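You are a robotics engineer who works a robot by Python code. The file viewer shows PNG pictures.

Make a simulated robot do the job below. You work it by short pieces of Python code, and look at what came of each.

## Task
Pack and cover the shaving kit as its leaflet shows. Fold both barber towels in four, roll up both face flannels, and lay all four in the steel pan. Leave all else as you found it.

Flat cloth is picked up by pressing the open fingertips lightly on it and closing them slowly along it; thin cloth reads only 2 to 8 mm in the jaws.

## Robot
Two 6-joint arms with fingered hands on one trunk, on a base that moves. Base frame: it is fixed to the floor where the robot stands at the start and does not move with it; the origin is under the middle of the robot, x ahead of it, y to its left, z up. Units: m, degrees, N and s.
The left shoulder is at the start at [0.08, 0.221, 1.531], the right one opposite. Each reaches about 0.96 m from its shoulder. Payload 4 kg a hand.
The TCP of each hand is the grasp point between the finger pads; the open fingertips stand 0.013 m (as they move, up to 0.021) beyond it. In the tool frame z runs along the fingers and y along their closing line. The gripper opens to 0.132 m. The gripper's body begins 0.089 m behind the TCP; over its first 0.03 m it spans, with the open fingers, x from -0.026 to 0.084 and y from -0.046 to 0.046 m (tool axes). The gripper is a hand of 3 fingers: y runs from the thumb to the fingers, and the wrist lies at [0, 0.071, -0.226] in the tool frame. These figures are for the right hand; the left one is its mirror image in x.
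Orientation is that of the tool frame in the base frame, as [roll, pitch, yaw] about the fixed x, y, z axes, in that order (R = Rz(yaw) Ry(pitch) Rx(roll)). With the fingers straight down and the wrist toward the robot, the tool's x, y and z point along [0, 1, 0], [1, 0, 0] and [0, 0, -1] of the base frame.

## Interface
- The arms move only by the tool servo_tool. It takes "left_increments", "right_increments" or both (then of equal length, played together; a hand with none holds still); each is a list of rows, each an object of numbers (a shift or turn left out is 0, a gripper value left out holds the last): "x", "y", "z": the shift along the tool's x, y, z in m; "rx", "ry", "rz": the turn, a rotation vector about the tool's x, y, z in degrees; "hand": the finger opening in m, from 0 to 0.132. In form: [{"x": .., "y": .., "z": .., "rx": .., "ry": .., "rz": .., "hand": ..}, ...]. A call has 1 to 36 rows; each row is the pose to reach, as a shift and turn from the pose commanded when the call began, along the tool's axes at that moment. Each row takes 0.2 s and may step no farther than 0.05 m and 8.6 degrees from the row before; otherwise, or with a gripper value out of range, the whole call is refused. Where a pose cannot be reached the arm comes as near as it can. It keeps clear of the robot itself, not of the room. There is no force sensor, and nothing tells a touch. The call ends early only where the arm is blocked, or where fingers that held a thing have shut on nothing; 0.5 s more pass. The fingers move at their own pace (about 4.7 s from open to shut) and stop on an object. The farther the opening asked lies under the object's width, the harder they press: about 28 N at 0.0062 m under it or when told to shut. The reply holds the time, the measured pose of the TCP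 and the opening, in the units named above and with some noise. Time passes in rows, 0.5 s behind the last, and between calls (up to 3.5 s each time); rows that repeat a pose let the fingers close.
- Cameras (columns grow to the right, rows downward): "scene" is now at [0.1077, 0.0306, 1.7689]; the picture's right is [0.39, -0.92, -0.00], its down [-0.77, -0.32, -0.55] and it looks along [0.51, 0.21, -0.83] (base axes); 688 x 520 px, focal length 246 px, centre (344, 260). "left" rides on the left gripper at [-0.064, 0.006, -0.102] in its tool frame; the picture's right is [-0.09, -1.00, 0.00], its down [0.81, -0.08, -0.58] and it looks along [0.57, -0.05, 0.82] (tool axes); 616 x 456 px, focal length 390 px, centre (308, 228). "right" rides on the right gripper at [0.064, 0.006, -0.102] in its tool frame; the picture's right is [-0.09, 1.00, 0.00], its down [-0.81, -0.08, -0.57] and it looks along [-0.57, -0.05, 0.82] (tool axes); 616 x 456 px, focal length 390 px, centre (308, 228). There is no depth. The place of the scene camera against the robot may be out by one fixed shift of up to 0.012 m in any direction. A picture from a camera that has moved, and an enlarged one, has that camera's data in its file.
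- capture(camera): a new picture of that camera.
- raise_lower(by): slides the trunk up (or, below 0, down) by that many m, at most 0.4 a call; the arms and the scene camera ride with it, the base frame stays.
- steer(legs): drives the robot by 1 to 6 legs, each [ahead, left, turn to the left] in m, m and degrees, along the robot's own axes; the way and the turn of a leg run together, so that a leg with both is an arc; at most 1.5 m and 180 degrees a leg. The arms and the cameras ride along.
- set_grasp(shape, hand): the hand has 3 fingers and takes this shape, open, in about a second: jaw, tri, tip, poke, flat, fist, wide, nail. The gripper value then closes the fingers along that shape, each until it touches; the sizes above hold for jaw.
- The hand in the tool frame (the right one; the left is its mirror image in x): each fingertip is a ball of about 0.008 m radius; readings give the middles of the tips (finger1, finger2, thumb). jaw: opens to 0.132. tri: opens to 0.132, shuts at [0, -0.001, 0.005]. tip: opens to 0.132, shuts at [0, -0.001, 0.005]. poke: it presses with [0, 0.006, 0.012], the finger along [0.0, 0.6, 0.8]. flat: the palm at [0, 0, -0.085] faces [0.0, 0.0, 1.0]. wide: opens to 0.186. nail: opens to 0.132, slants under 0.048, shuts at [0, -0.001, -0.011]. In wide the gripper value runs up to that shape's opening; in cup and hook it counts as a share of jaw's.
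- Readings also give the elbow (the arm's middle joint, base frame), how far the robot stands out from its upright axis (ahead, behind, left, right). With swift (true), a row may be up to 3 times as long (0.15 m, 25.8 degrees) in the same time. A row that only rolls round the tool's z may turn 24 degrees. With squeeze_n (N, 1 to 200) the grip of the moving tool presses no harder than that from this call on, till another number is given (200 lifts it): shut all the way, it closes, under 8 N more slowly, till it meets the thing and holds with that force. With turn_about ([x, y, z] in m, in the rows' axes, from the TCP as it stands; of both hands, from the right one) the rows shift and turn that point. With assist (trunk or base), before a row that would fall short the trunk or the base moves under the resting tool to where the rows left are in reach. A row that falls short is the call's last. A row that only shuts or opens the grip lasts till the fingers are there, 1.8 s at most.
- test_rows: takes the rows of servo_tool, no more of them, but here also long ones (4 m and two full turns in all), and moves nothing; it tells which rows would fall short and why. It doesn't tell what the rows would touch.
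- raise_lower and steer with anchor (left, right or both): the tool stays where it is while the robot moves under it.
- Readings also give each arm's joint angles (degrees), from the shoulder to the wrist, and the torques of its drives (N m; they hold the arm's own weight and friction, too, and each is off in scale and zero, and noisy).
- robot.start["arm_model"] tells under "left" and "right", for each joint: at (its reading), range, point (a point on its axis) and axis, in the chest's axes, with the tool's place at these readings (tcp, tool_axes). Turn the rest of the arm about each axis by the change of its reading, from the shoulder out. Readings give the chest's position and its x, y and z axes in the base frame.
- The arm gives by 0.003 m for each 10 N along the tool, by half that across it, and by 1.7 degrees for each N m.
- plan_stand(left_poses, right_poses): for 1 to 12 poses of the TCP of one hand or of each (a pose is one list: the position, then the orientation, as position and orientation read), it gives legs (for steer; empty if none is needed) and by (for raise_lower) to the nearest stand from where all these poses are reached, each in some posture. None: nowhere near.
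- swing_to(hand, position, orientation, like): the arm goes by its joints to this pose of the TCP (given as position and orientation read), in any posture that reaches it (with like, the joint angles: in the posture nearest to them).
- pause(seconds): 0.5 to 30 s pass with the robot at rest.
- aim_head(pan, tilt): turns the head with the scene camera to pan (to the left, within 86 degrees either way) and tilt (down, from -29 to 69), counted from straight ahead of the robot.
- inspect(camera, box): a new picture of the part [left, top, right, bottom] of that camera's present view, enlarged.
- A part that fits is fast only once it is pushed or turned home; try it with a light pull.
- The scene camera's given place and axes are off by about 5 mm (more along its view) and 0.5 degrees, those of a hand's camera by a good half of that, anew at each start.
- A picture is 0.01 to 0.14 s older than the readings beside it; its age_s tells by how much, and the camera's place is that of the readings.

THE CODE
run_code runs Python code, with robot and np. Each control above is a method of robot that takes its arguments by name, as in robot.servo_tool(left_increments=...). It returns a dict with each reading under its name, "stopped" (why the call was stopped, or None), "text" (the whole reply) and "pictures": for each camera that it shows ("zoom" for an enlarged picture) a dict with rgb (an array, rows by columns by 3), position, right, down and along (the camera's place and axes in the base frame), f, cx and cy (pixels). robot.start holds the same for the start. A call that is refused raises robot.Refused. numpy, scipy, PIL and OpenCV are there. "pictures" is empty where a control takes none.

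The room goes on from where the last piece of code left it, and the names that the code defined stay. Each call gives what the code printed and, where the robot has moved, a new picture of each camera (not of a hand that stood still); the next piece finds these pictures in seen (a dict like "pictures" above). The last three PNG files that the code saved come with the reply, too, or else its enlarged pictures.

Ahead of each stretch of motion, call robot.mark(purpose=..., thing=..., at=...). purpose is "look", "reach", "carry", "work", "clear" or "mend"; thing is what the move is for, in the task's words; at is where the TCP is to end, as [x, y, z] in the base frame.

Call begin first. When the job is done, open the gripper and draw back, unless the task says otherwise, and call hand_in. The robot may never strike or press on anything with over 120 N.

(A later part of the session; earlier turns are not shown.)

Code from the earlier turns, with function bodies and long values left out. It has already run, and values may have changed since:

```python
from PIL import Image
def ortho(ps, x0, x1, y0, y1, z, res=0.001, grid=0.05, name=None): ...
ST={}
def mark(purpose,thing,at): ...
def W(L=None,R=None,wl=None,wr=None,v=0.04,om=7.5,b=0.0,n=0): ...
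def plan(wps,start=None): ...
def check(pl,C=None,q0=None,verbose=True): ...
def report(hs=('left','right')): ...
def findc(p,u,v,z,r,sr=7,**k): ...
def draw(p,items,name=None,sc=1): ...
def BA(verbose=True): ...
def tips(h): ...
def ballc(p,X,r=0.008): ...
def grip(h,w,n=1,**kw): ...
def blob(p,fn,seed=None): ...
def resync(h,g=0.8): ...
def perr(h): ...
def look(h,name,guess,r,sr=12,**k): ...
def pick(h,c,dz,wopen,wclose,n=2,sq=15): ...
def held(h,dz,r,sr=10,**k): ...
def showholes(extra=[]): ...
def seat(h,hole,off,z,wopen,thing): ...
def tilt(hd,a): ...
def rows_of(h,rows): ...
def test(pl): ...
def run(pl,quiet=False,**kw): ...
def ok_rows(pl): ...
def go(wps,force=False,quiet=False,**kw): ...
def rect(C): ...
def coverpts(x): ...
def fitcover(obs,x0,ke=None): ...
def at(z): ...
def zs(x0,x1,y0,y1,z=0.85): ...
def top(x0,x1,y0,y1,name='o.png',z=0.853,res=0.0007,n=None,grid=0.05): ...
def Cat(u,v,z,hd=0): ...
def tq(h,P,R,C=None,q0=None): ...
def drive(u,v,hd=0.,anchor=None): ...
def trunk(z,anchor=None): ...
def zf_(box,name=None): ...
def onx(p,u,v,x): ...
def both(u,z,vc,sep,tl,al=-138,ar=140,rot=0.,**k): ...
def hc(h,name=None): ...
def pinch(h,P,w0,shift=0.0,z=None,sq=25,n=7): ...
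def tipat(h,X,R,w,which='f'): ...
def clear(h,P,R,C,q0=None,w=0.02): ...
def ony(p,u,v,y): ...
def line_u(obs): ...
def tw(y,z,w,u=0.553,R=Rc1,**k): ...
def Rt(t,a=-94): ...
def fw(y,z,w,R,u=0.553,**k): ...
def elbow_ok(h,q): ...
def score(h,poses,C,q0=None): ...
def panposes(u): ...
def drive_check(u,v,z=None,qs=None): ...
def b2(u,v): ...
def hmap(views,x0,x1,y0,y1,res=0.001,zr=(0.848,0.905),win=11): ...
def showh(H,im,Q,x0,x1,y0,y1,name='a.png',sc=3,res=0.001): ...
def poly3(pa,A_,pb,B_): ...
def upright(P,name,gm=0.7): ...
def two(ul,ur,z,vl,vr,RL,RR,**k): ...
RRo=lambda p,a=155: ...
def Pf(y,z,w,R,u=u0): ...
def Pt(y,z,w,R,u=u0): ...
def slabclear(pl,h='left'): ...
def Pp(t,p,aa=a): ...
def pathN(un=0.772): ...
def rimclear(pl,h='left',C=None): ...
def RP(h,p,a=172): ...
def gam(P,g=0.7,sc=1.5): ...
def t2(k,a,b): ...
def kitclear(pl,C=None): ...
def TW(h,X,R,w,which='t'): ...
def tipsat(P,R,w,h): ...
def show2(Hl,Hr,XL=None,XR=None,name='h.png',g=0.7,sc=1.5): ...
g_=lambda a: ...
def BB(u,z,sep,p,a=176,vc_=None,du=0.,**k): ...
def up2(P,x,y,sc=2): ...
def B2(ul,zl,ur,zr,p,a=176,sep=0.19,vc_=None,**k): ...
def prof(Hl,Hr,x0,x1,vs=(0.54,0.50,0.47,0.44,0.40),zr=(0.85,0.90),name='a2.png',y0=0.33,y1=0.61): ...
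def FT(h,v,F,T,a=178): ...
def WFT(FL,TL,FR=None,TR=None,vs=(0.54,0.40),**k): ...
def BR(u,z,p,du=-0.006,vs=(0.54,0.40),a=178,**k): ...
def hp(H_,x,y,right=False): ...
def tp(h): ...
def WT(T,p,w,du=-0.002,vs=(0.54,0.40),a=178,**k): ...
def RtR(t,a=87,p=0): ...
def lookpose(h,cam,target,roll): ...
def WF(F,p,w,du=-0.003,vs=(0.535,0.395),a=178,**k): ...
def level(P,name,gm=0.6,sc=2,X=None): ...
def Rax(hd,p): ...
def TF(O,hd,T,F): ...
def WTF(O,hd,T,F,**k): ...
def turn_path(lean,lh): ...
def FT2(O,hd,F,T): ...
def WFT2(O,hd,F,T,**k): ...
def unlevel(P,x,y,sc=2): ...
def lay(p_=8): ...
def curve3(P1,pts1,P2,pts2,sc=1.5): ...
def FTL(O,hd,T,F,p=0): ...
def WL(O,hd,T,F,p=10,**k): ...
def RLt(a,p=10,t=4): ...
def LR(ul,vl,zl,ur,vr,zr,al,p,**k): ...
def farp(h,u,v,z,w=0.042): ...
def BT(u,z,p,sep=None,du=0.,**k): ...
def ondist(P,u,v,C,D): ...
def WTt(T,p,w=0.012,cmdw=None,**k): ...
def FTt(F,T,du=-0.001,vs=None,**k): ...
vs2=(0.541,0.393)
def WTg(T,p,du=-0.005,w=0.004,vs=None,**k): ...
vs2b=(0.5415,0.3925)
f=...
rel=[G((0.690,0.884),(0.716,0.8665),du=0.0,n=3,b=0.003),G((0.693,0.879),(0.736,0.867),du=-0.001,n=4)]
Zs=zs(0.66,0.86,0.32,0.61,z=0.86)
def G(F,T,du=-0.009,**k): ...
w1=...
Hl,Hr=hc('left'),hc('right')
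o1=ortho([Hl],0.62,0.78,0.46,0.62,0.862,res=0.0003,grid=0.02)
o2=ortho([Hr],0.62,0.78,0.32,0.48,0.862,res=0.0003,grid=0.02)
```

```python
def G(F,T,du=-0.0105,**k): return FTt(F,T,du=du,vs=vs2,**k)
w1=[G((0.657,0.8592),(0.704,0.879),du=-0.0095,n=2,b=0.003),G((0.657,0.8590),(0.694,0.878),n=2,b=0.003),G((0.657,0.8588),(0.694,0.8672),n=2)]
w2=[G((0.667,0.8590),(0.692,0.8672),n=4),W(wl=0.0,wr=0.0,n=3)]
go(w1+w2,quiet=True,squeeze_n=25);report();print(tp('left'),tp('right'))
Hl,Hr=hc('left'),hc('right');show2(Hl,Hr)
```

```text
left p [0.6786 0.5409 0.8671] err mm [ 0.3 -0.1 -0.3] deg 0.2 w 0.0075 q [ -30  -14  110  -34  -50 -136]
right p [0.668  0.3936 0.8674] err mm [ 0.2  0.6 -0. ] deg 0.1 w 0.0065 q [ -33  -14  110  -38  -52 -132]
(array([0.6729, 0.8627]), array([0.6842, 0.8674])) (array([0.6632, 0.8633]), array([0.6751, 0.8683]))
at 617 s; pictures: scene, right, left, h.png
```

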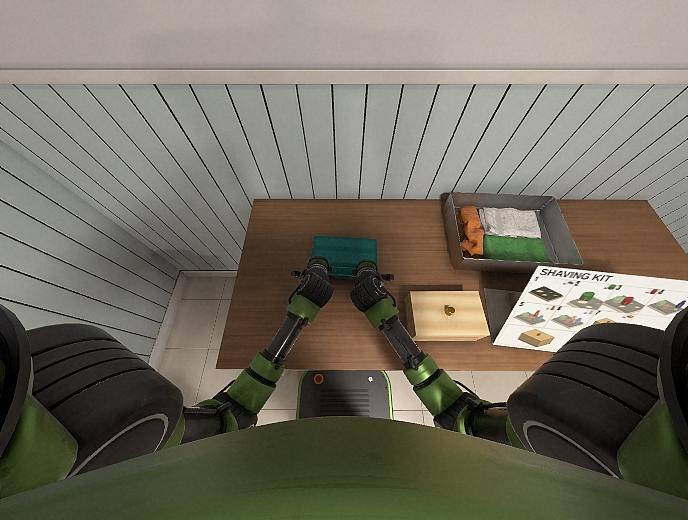

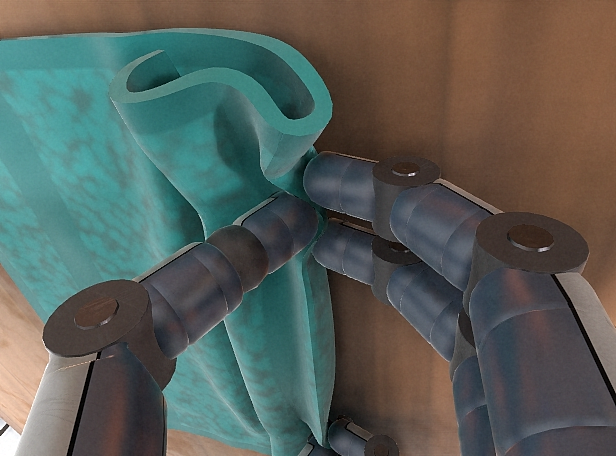

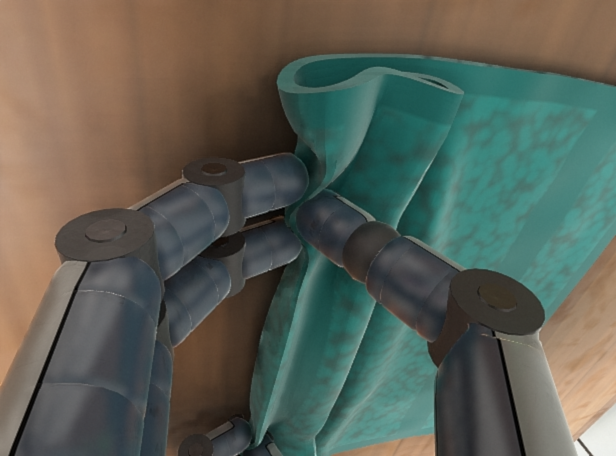

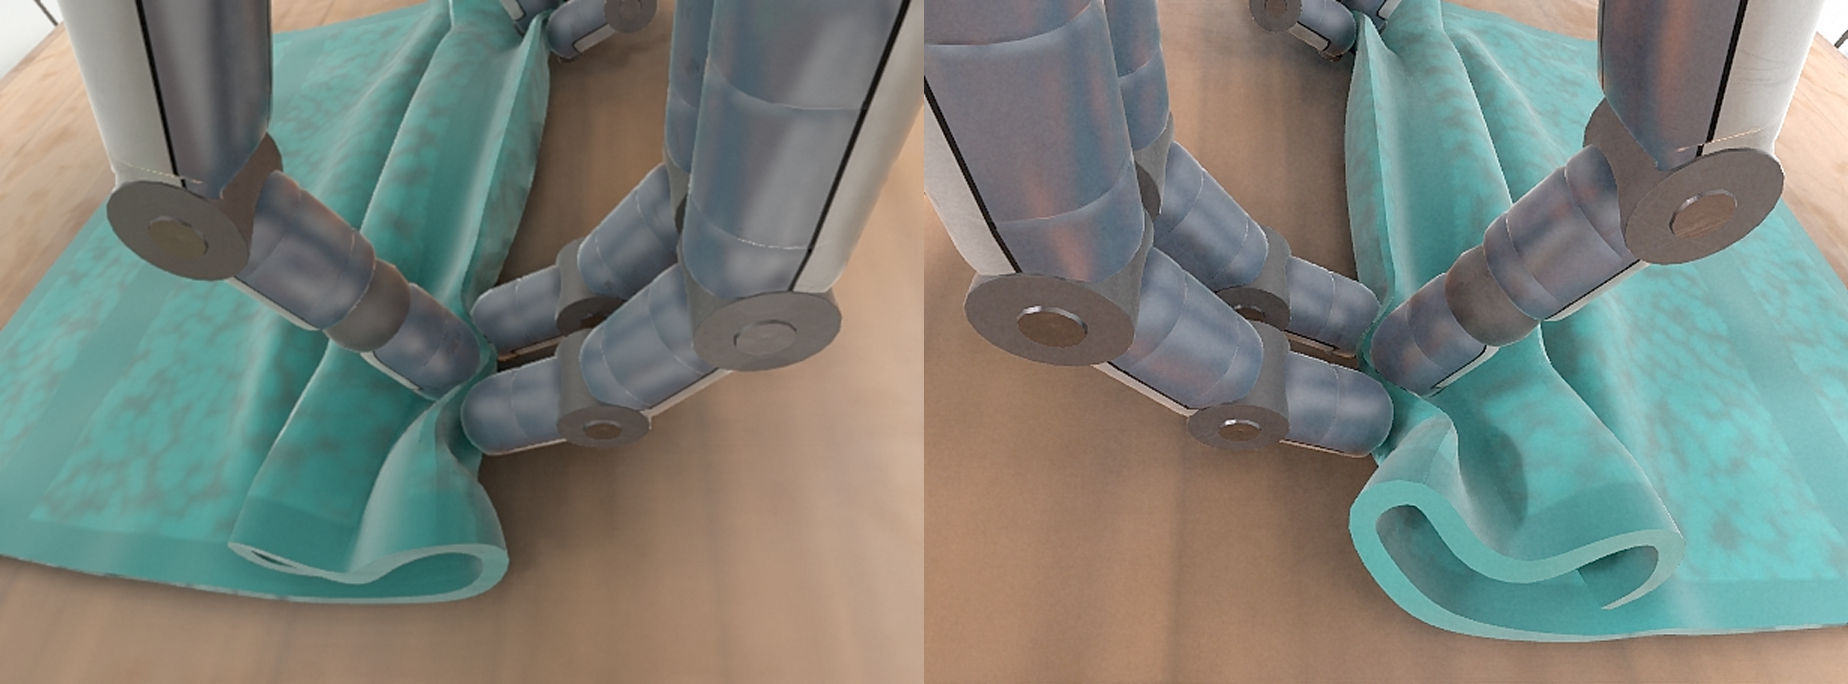

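```python
f=[WTg((0.691,0.888),-2,du=-0.010,vs=vs2b,v=0.010,b=0.006),WTg((0.707,0.896),-32,du=-0.010,vs=vs2b,v=0.009,b=0.005),WTg((0.728,0.888),-48,du=-0.009,vs=vs2b,v=0.008,b=0.005),WTg((0.743,0.872),-52,du=-0.009,vs=vs2b,v=0.007)]
mark('work','teal face flannel',f[-1]['left'][0])
go(f,quiet=True);report();print(tp('left'),tp('right'))
Hl,Hr=hc('left'),hc('right');show2(Hl,Hr)
Zs=zs(0.66,0.86,0.32,0.61,z=0.86);o1=ortho([Zs],0.66,0.87,0.31,0.62,0.862,res=0.0003,grid=0.02);Image.fromarray(g_(o1)).save('a2.png')
```

```text
left p [0.7407 0.5404 0.8818] err mm [ 0.7 -0.6 -0.5] deg 0.2 w 0.0075 q [ -14   38   43    1  -93 -164]
right p [0.7312 0.3939 0.8816] err mm [ 0.2  0.9 -0.7] deg 0.3 w 0.0065 q [ -16   37   45    1  -94 -162]
(array([0.7337, 0.8852]), array([0.7445, 0.8783])) (array([0.7245, 0.8838]), array([0.7337, 0.8764]))
at 620 s; pictures: scene, right, left, h.png, a2.png
```

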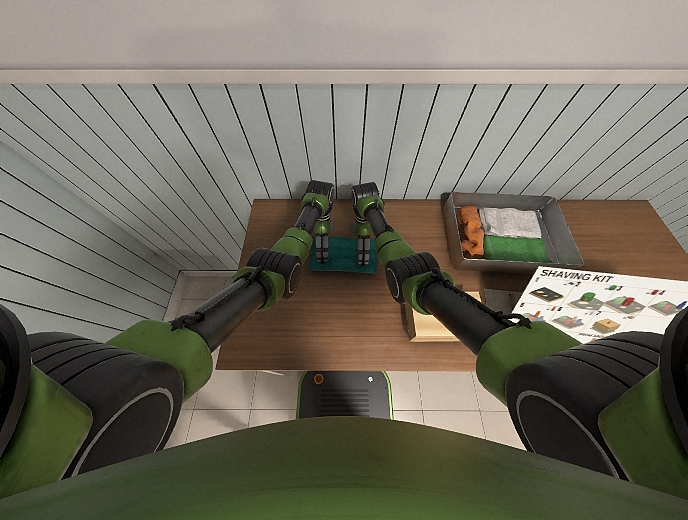

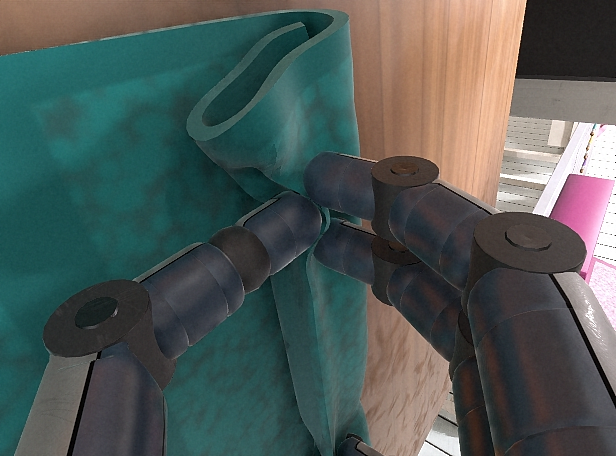

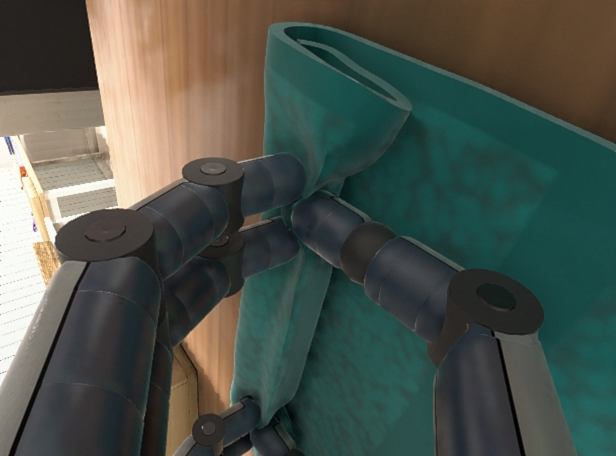

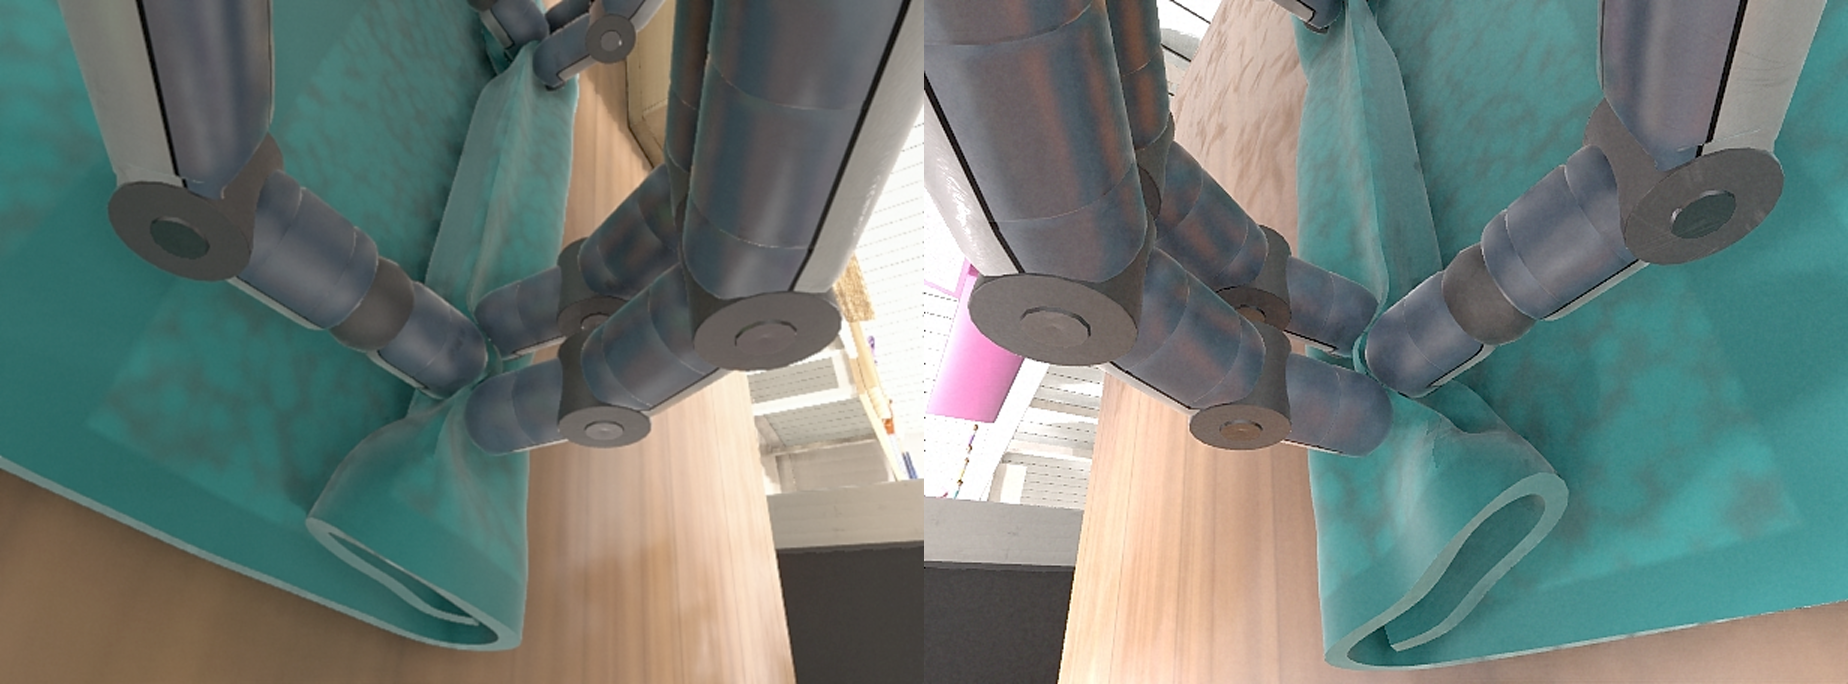

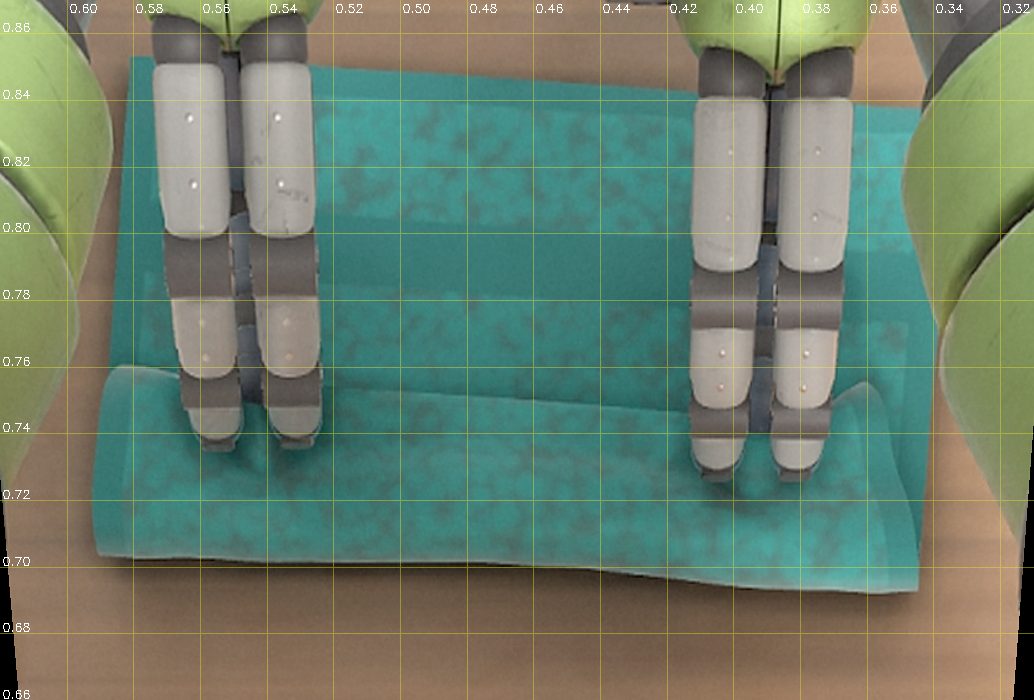

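```python
def G(F,T,du=-0.009,**k): return FTt(F,T,du=du,vs=vs2,**k)
rel=[G((0.731,0.890),(0.754,0.868),n=3,b=0.003),G((0.731,0.884),(0.772,0.869),n=4,b=0.003),G((0.726,0.895),(0.768,0.893),v=0.011,b=0.005),
     G((0.686,0.888),(0.730,0.895),v=0.012,b=0.007),G((0.679,0.870),(0.724,0.889),v=0.009,b=0.003),G((0.679,0.8595),(0.722,0.886),v=0.006)]
pl=plan(rel);print(check(pl))
mark('reach','teal face flannel',rel[-1]['left'][0])
go(rel,quiet=True);report();print(tp('left'),tp('right'))
Hl,Hr=hc('left'),hc('right');show2(Hl,Hr)
o1=ortho([Hl],0.65,0.81,0.46,0.62,0.862,res=0.0003,grid=0.02);o2=ortho([Hr],0.65,0.81,0.32,0.48,0.862,res=0.0003,grid=0.02)
Image.fromarray(np.hstack([g_(o1),g_(o2)])).save('a1.png')
```

```text
left rows 16 ikerr 0.0001@0 qmin [ -32  -17   45  -57  -92 -164] qmax [ -14   37  110    1  -39 -115] dq 15.0 leaf 0.505 tab 0.061
right rows 16 ikerr 0.0002@14 qmin [ -36  -17   48  -60  -94 -162] qmax [ -15   36  111    1  -42 -112] dq 14.0 leaf 0.272 tab 0.060
arm-arm 0.031
True
left p [0.6975 0.5403 0.8792] err mm [-0.7 -0.7  2.6] deg 0.3 w 0.033 q [ -33  -17  108  -57  -39 -116]
right p [0.6887 0.3941 0.8789] err mm [-0.5  1.1  2.3] deg 0.2 w 0.0325 q [ -36  -17  108  -60  -42 -112]
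(array([0.6797, 0.863 ]), array([0.7214, 0.8885])) (array([0.6716, 0.8628]), array([0.7128, 0.8886]))
at 624 s; pictures: scene, right, left, h.png, a1.png
```

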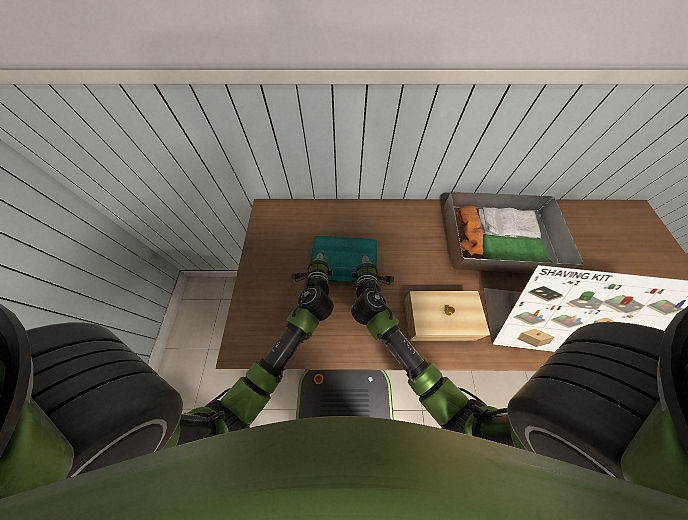

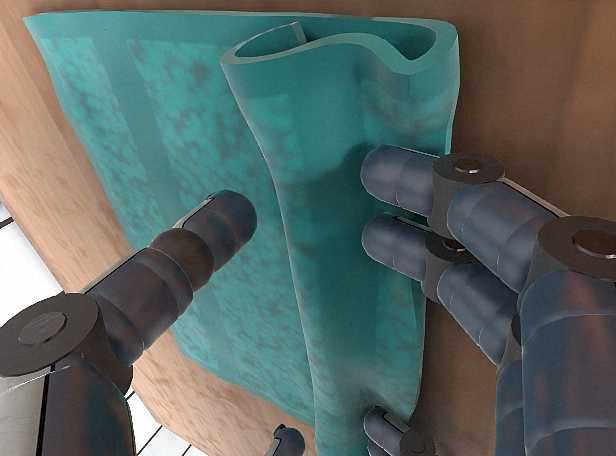

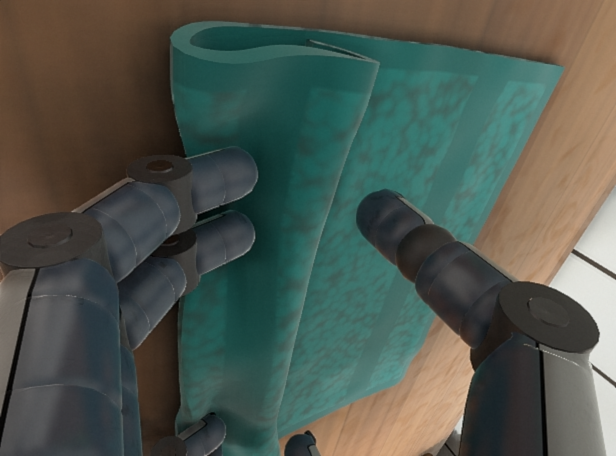

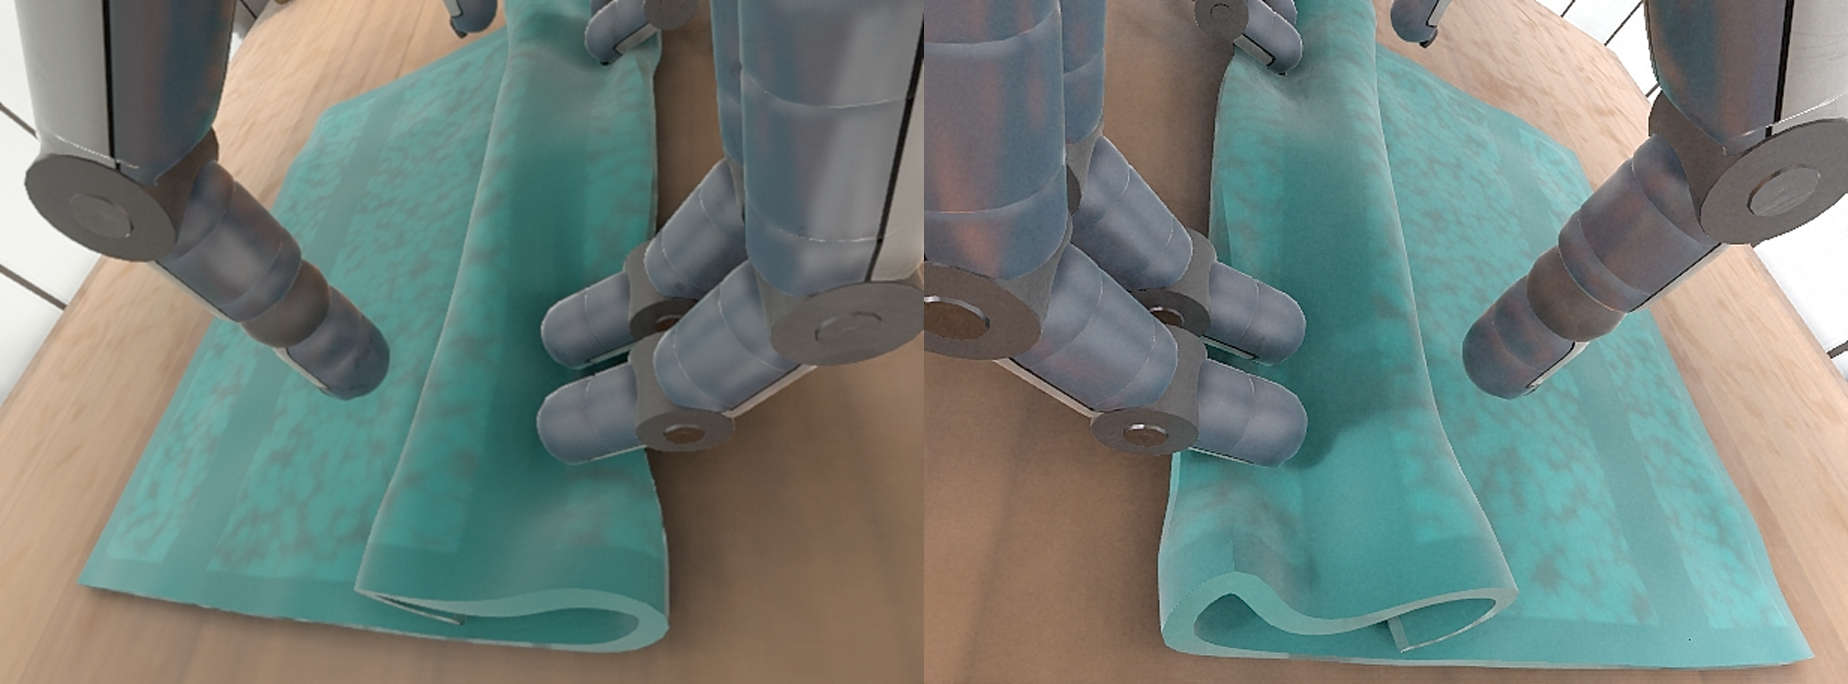

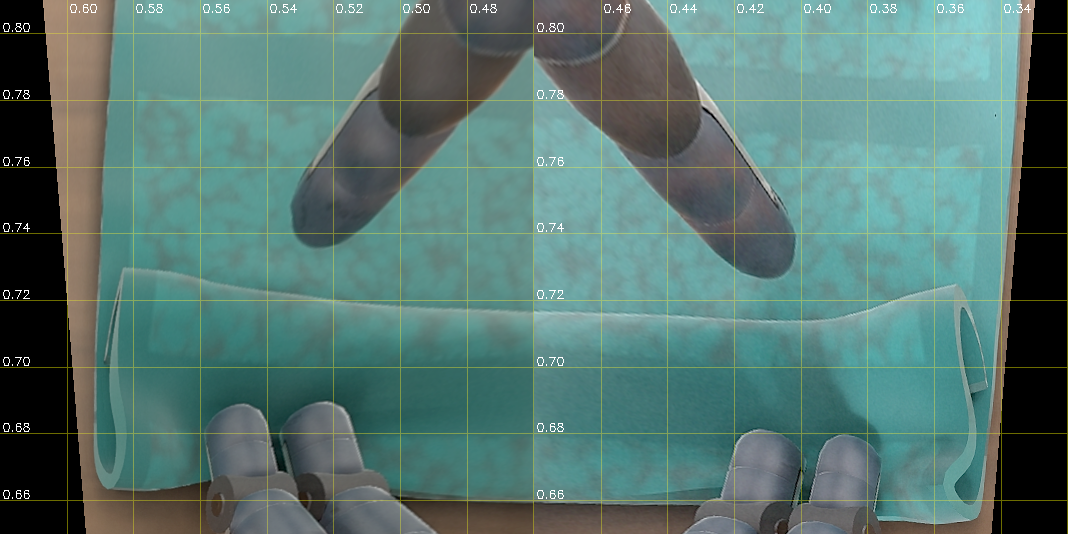

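```python
def farq(h,u,v,z,w=0.03):
    R=RP(h,0,177);return (tipat(h,[u-0.005,v,z],R,w,'t'),R)
hemL,hemR=0.854,0.843;vL,vR=0.543,0.388
w=[G((0.681,0.895),(0.724,0.912),v=0.014,b=0.01),W(L=farq('left',0.80,vL,0.92),R=farq('right',0.79,vR,0.92),wl=0.03,wr=0.03,v=0.025,b=0.02),W(L=farq('left',hemL,vL,0.888),R=farq('right',hemR,vR,0.888),v=0.02)]
mark('reach','teal face flannel',farq('left',hemL,vL,0.8595)[0])
go(w,quiet=True);report()
Hl,Hr=hc('left'),hc('right')
show2(Hl,Hr,tipsat(*farq('left',hemL,vL,0.855),0.03,'left'),tipsat(*farq('right',hemR,vR,0.855),0.03,'right'))
top(0.62,0.90,0.30,0.64,res=0.0004,z=0.858,grid=0.02)
```

```text
left p [0.8271 0.5419 0.8916] err mm [ 1.1  0.1 -0.4] deg 0.2 w 0.0295 q [ -18   16   86  -15  -64 -158]
right p [0.8157 0.3899 0.8917] err mm [ 0.7  0.7 -0.3] deg 0.1 w 0.029 q [ -19   14   88  -15  -65 -156]
at 626 s; pictures: scene, right, left, h.png, o.png
```

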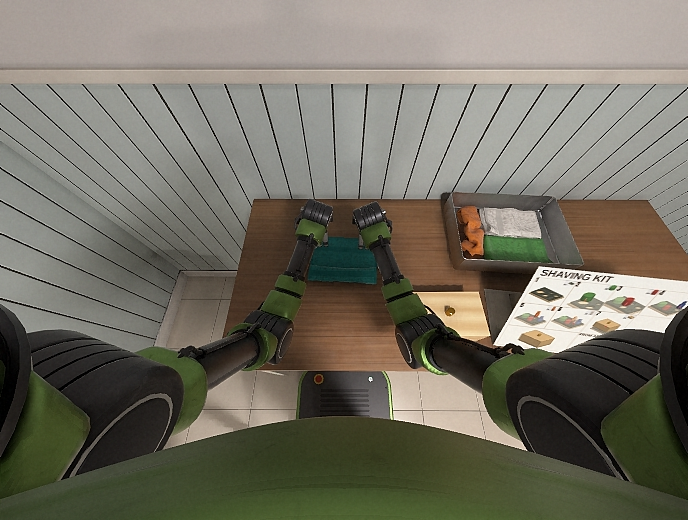

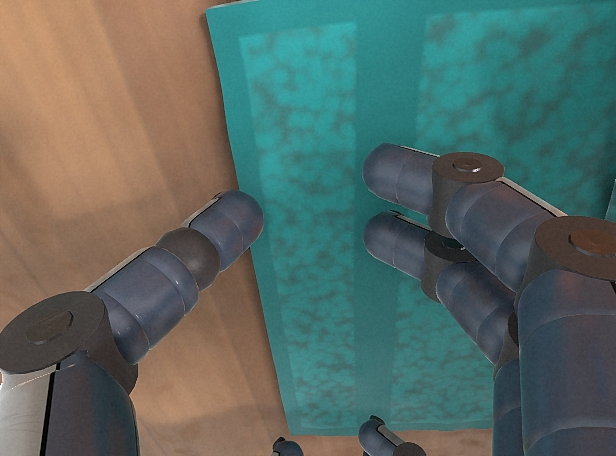

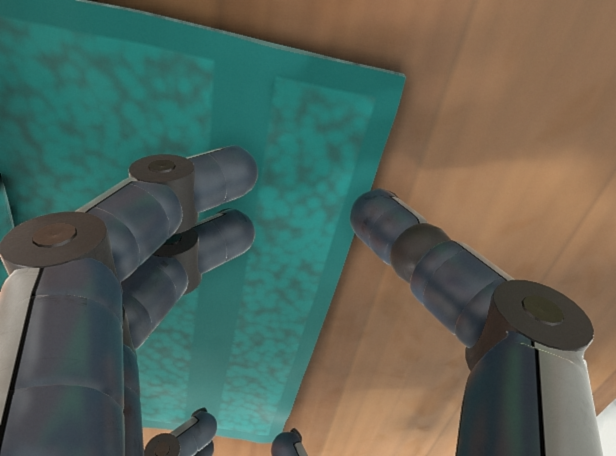

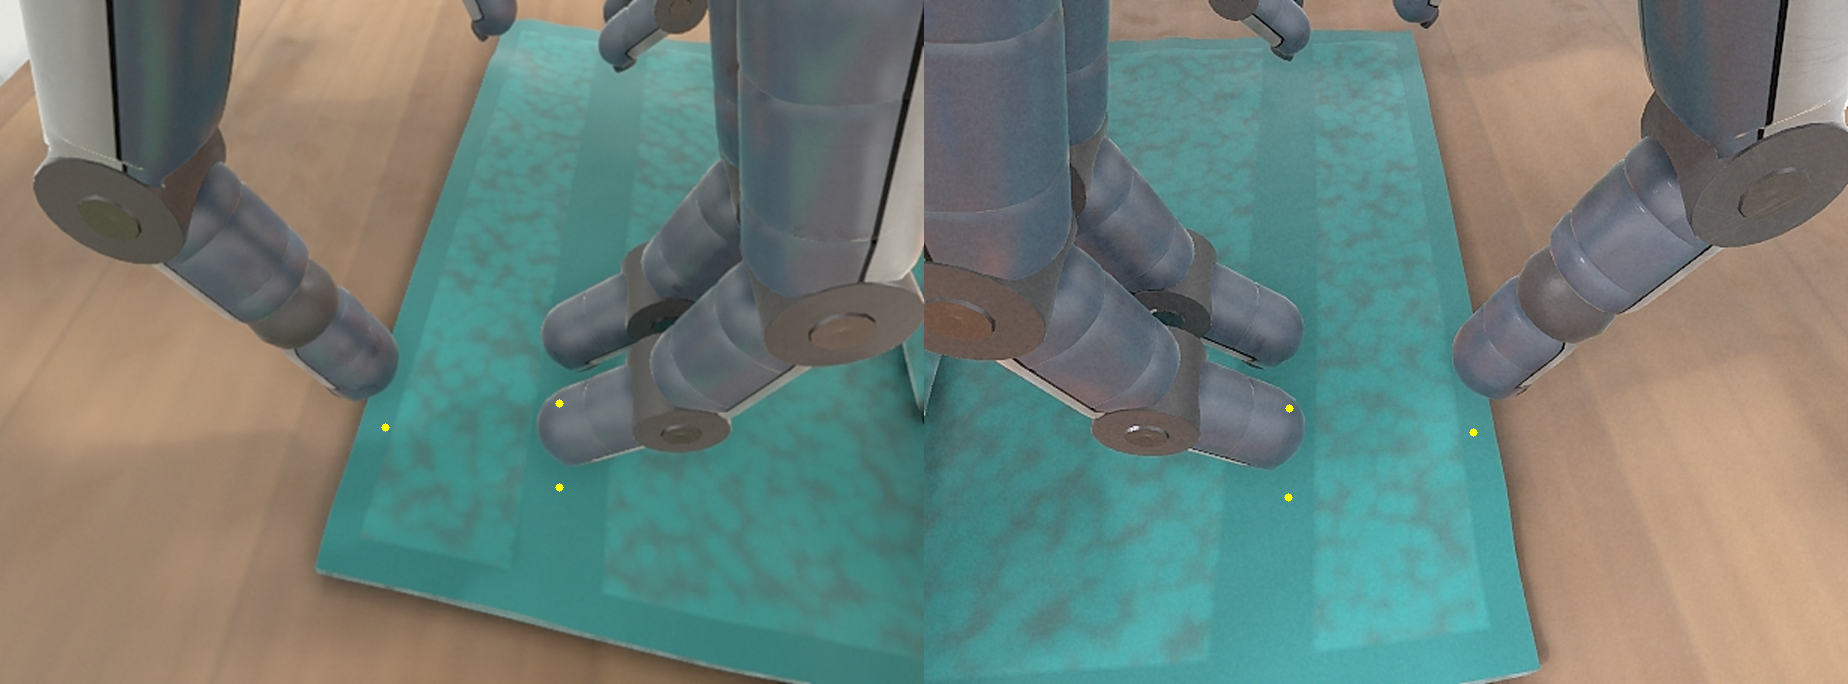

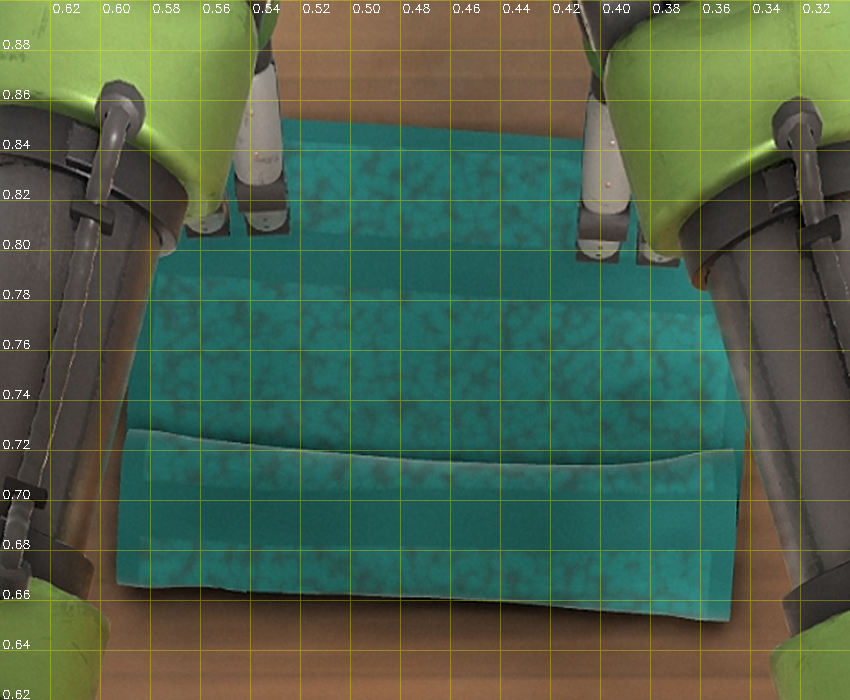

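```python
PLf,RLf=farq('left',hemL+0.002,vL,0.8598);PRf,RRf=farq('right',hemR+0.001,vR,0.8598)
vcT=(PLf[1]+PRf[1])/2;sepT=PLf[1]-PRf[1]+0.001;d0=(PLf[0]-PRf[0])/2;print(PLf,PRf,d0)
arc=[BT(0.812,0.895,4,du=d0,v=0.014,b=0.012),BT(0.775,0.932,12,du=d0,v=0.016,b=0.018),BT(0.715,0.936,26,du=0.005,v=0.016,b=0.018),BT(0.672,0.912,34,du=0.004,v=0.014,b=0.01),BT(0.654,0.892,36,du=0.004,v=0.01)]
pl=plan(arc,start={'left':(PLf,RLf),'right':(PRf,RRf)});print(check(pl),kitclear(pl))
go([W(L=PLf+[0,0,0.008],R=PRf+[0,0,0.008],v=0.011),W(L=PLf,R=PRf,v=0.005)],quiet=True)
go([W(wl=0.008,wr=0.008,n=6),W(wl=0.0,wr=0.0,n=3)],quiet=True,squeeze_n=25);report()
Hl,Hr=hc('left'),hc('right');show2(Hl,Hr,name='a1.png')
if min(ST['left_gripper_width'],ST['right_gripper_width'])>0.004:
    mark('work','teal face flannel',arc[-1]['left'][0])
    go(arc,quiet=True);report()
    Hl,Hr=hc('left'),hc('right');show2(Hl,Hr)
    top(0.60,0.86,0.30,0.64,res=0.0004,z=0.865,grid=0.02)
```

```text
[0.828  0.5418 0.8638] [0.816  0.3892 0.8638] 0.006000000000000005
left rows 16 ikerr 0.0000@9 qmin [ -39  -24   84  -71  -61 -156] qmax [ -18   14  116  -16  -42 -101] dq 7.0 leaf 0.510 tab 0.089
right rows 16 ikerr 0.0000@8 qmin [ -43  -24   86  -72  -62 -155] qmax [-19  13 116 -17 -45 -99] dq 7.0 leaf 0.272 tab 0.089
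arm-arm 0.036
True 0.046
left p [0.8286 0.5414 0.8648] err mm [ 0.5 -0.4  1. ] deg 0.2 w 0.0115 q [ -18   16   81  -15  -59 -156]
right p [0.8163 0.3903 0.8647] err mm [0.3 1.1 0.9] deg 0.2 w 0.012 q [ -19   14   83  -16  -60 -154]
left p [0.6586 0.5417 0.8918] err mm [ 0.6 -0.6 -0.2] deg 0.2 w 0.0092 q [ -40  -24  112  -71  -43 -101]
right p [0.6503 0.3891 0.8918] err mm [ 0.3  0.4 -0.2] deg 0.2 w 0.0112 q [-43 -24 112 -72 -46 -99]
at 634 s; pictures: scene, right, left, a1.png, h.png, o.png
```

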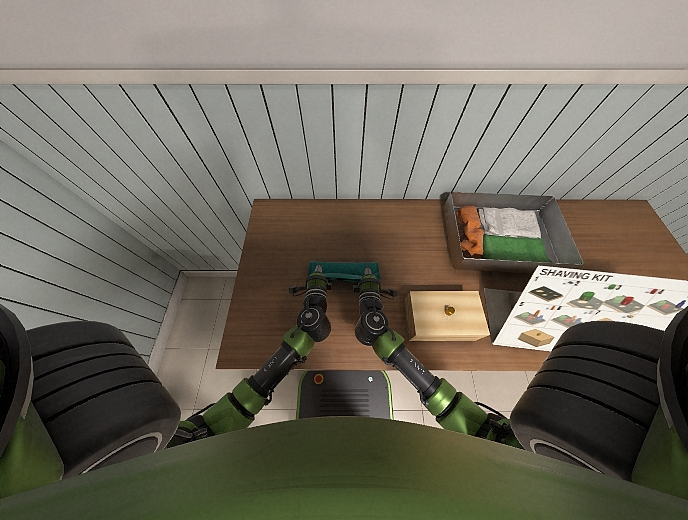

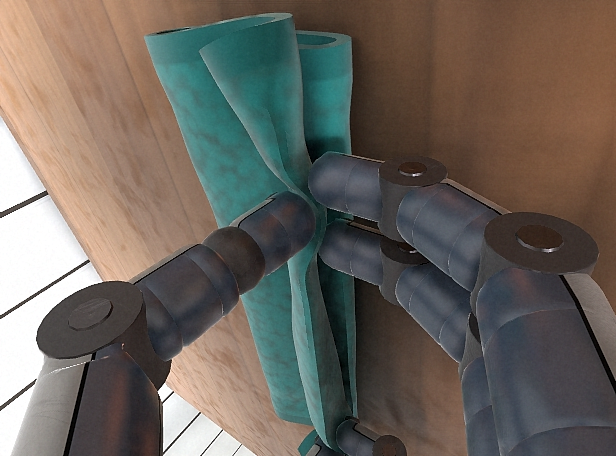

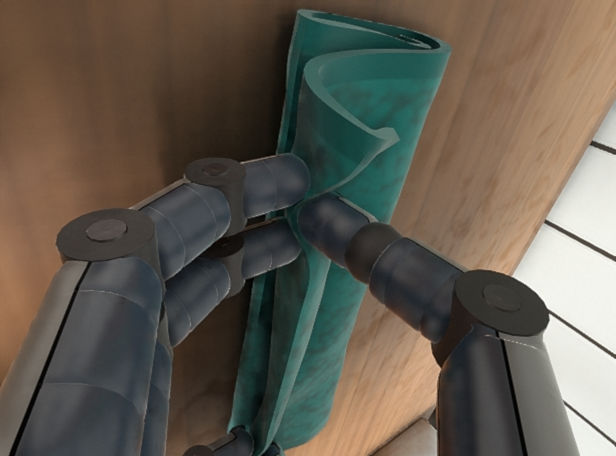

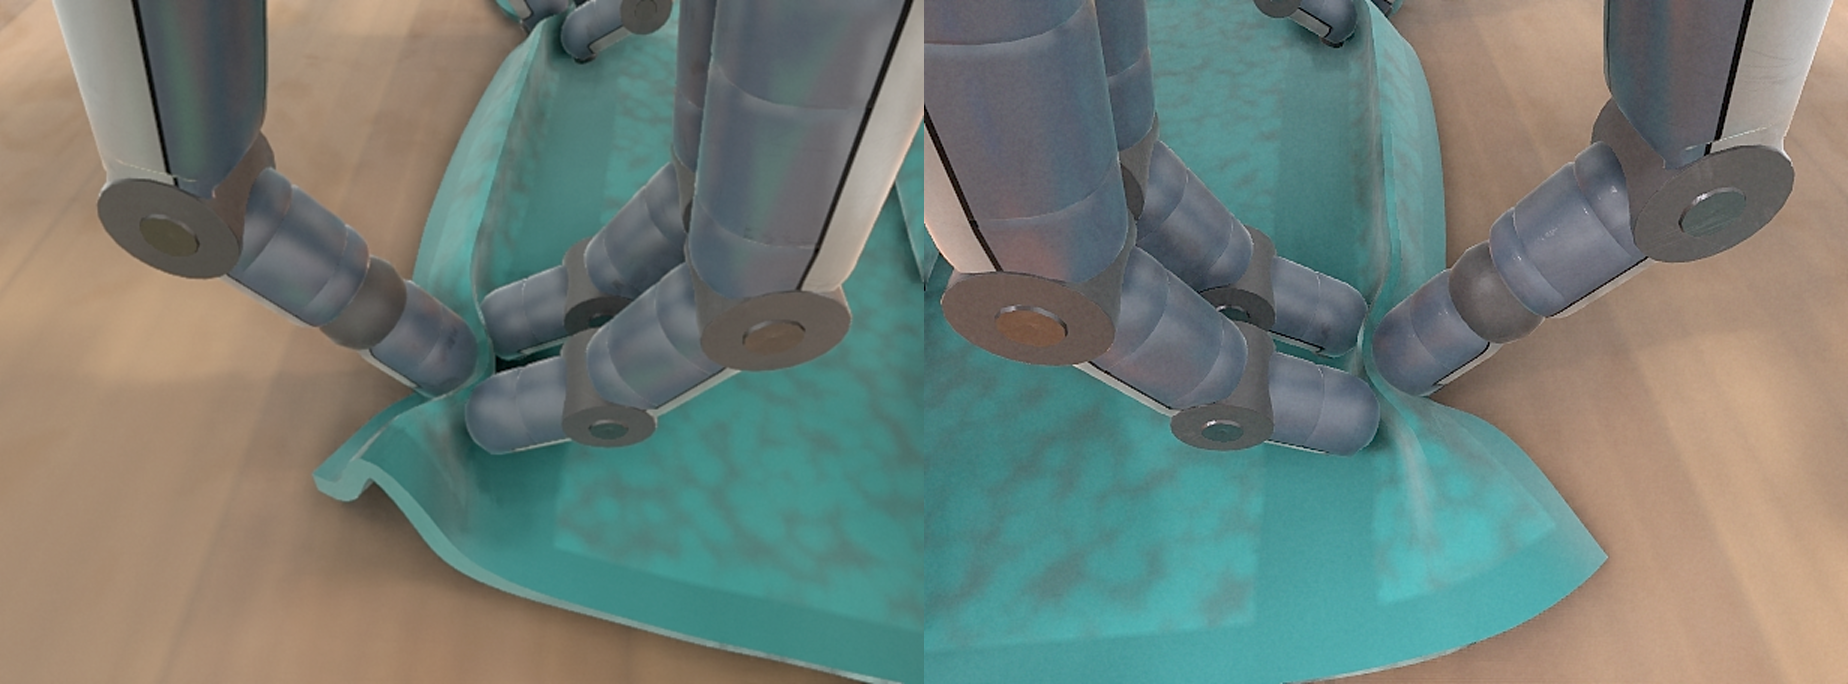

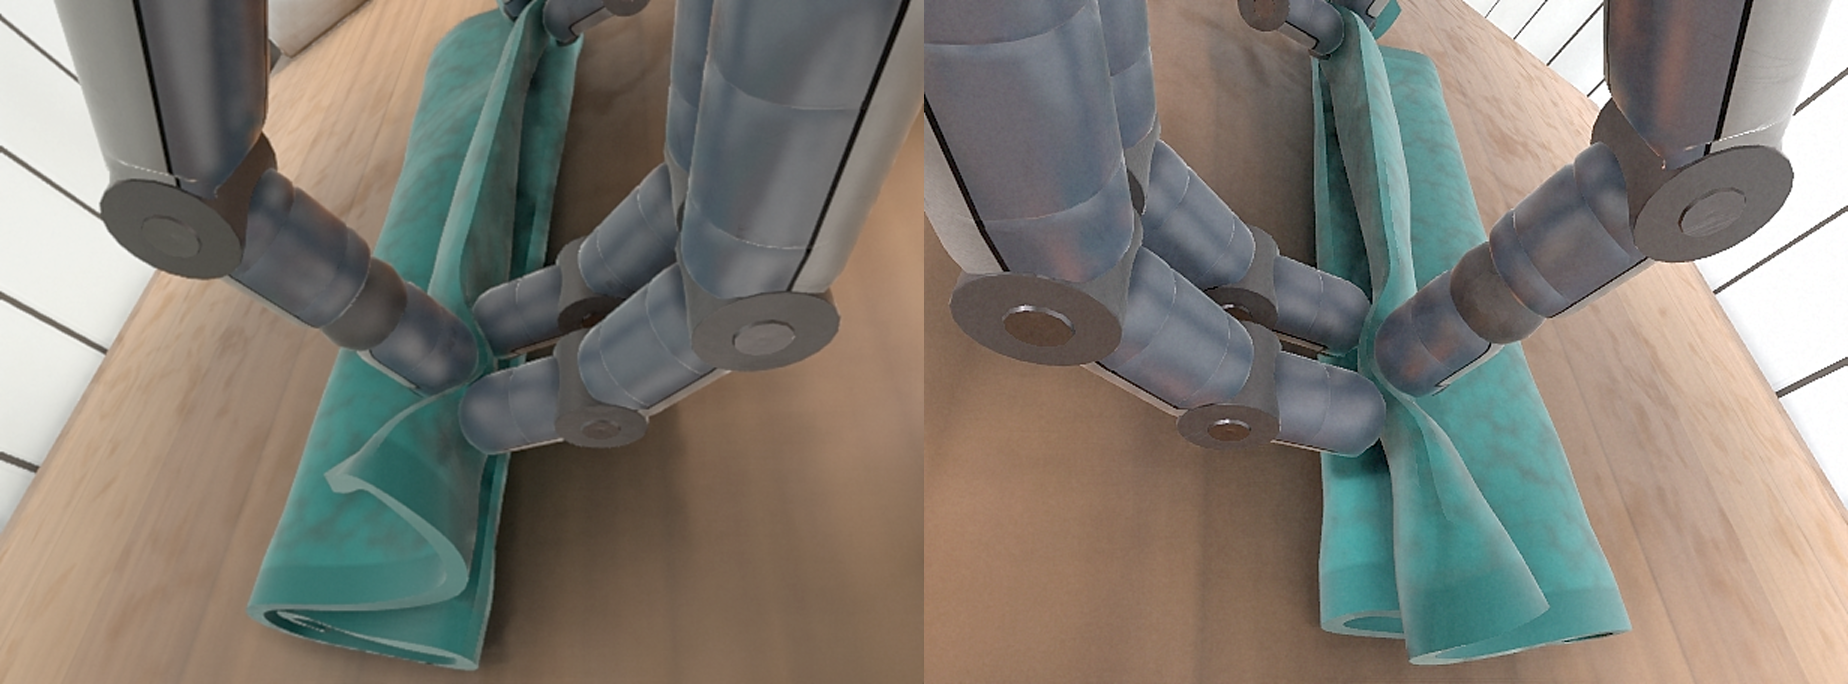

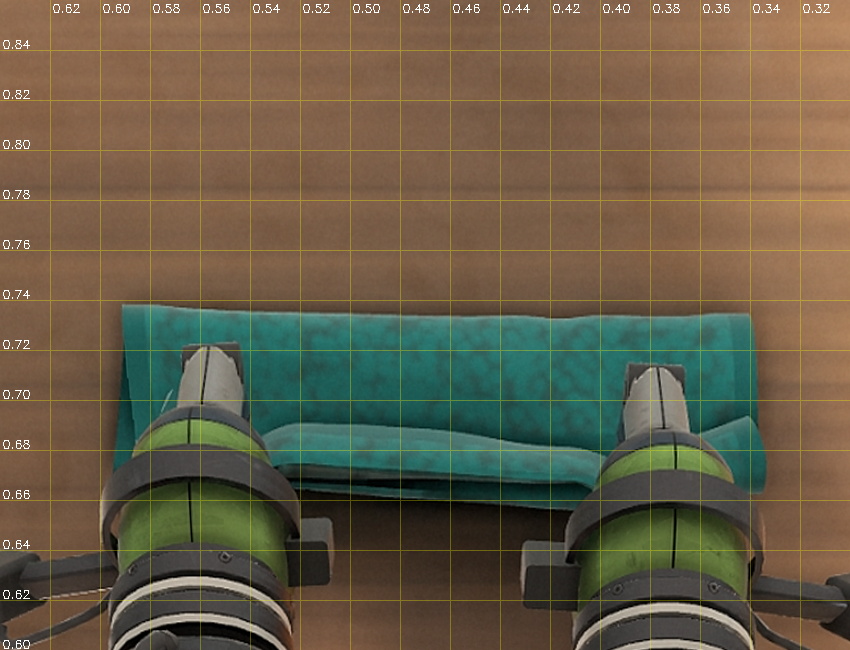

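```python
vs3=(vcT+sepT/2+0.001,vcT-sepT/2-0.001)
def G3(F,T,du=-0.011,**k): return FTt(F,T,du=du,vs=vs3,**k)
w=[BT(0.638,0.882,34,du=0.006,v=0.008),G3((0.612,0.868),(0.645,0.887),n=4,b=0.003),G3((0.592,0.868),(0.626,0.880),v=0.008,b=0.004),G3((0.598,0.900),(0.640,0.908),v=0.014,b=0.01),G3((0.645,0.903),(0.690,0.912),du=-0.008,v=0.016)]
pl=plan(w);print(check(pl),kitclear(pl))
mark('work','teal face flannel',w[2]['left'][0])
go(w,quiet=True);report()
Hl,Hr=hc('left'),hc('right');show2(Hl,Hr)
o1=ortho([Hl],0.60,0.77,0.46,0.62,0.865,res=0.0003,grid=0.02);o2=ortho([Hr],0.60,0.77,0.32,0.48,0.865,res=0.0003,grid=0.02)
Image.fromarray(np.hstack([g_(o1),g_(o2)])).save('a1.png')
```

```text
left rows 15 ikerr 0.0000@2 qmin [ -41  -25  112  -70  -63 -146] qmax [ -28  -12  122  -26  -43 -102] dq 7.0 leaf 0.510 tab 0.081
right rows 15 ikerr 0.0001@2 qmin [ -45  -25  112  -72  -65 -143] qmax [-31 -12 122 -28 -47 -99] dq 7.0 leaf 0.298 tab 0.081
arm-arm 0.037
True 0.043
left p [0.6671 0.5434 0.9119] err mm [ 0.4  0.1 -0. ] deg 0.2 w 0.0288 q [ -28  -12  118  -26  -63 -146]
right p [0.6589 0.3883 0.9119] err mm [ 0.2  0.6 -0. ] deg 0.2 w 0.0283 q [ -31  -12  118  -28  -64 -143]
at 637 s; pictures: scene, right, left, h.png, a1.png
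```

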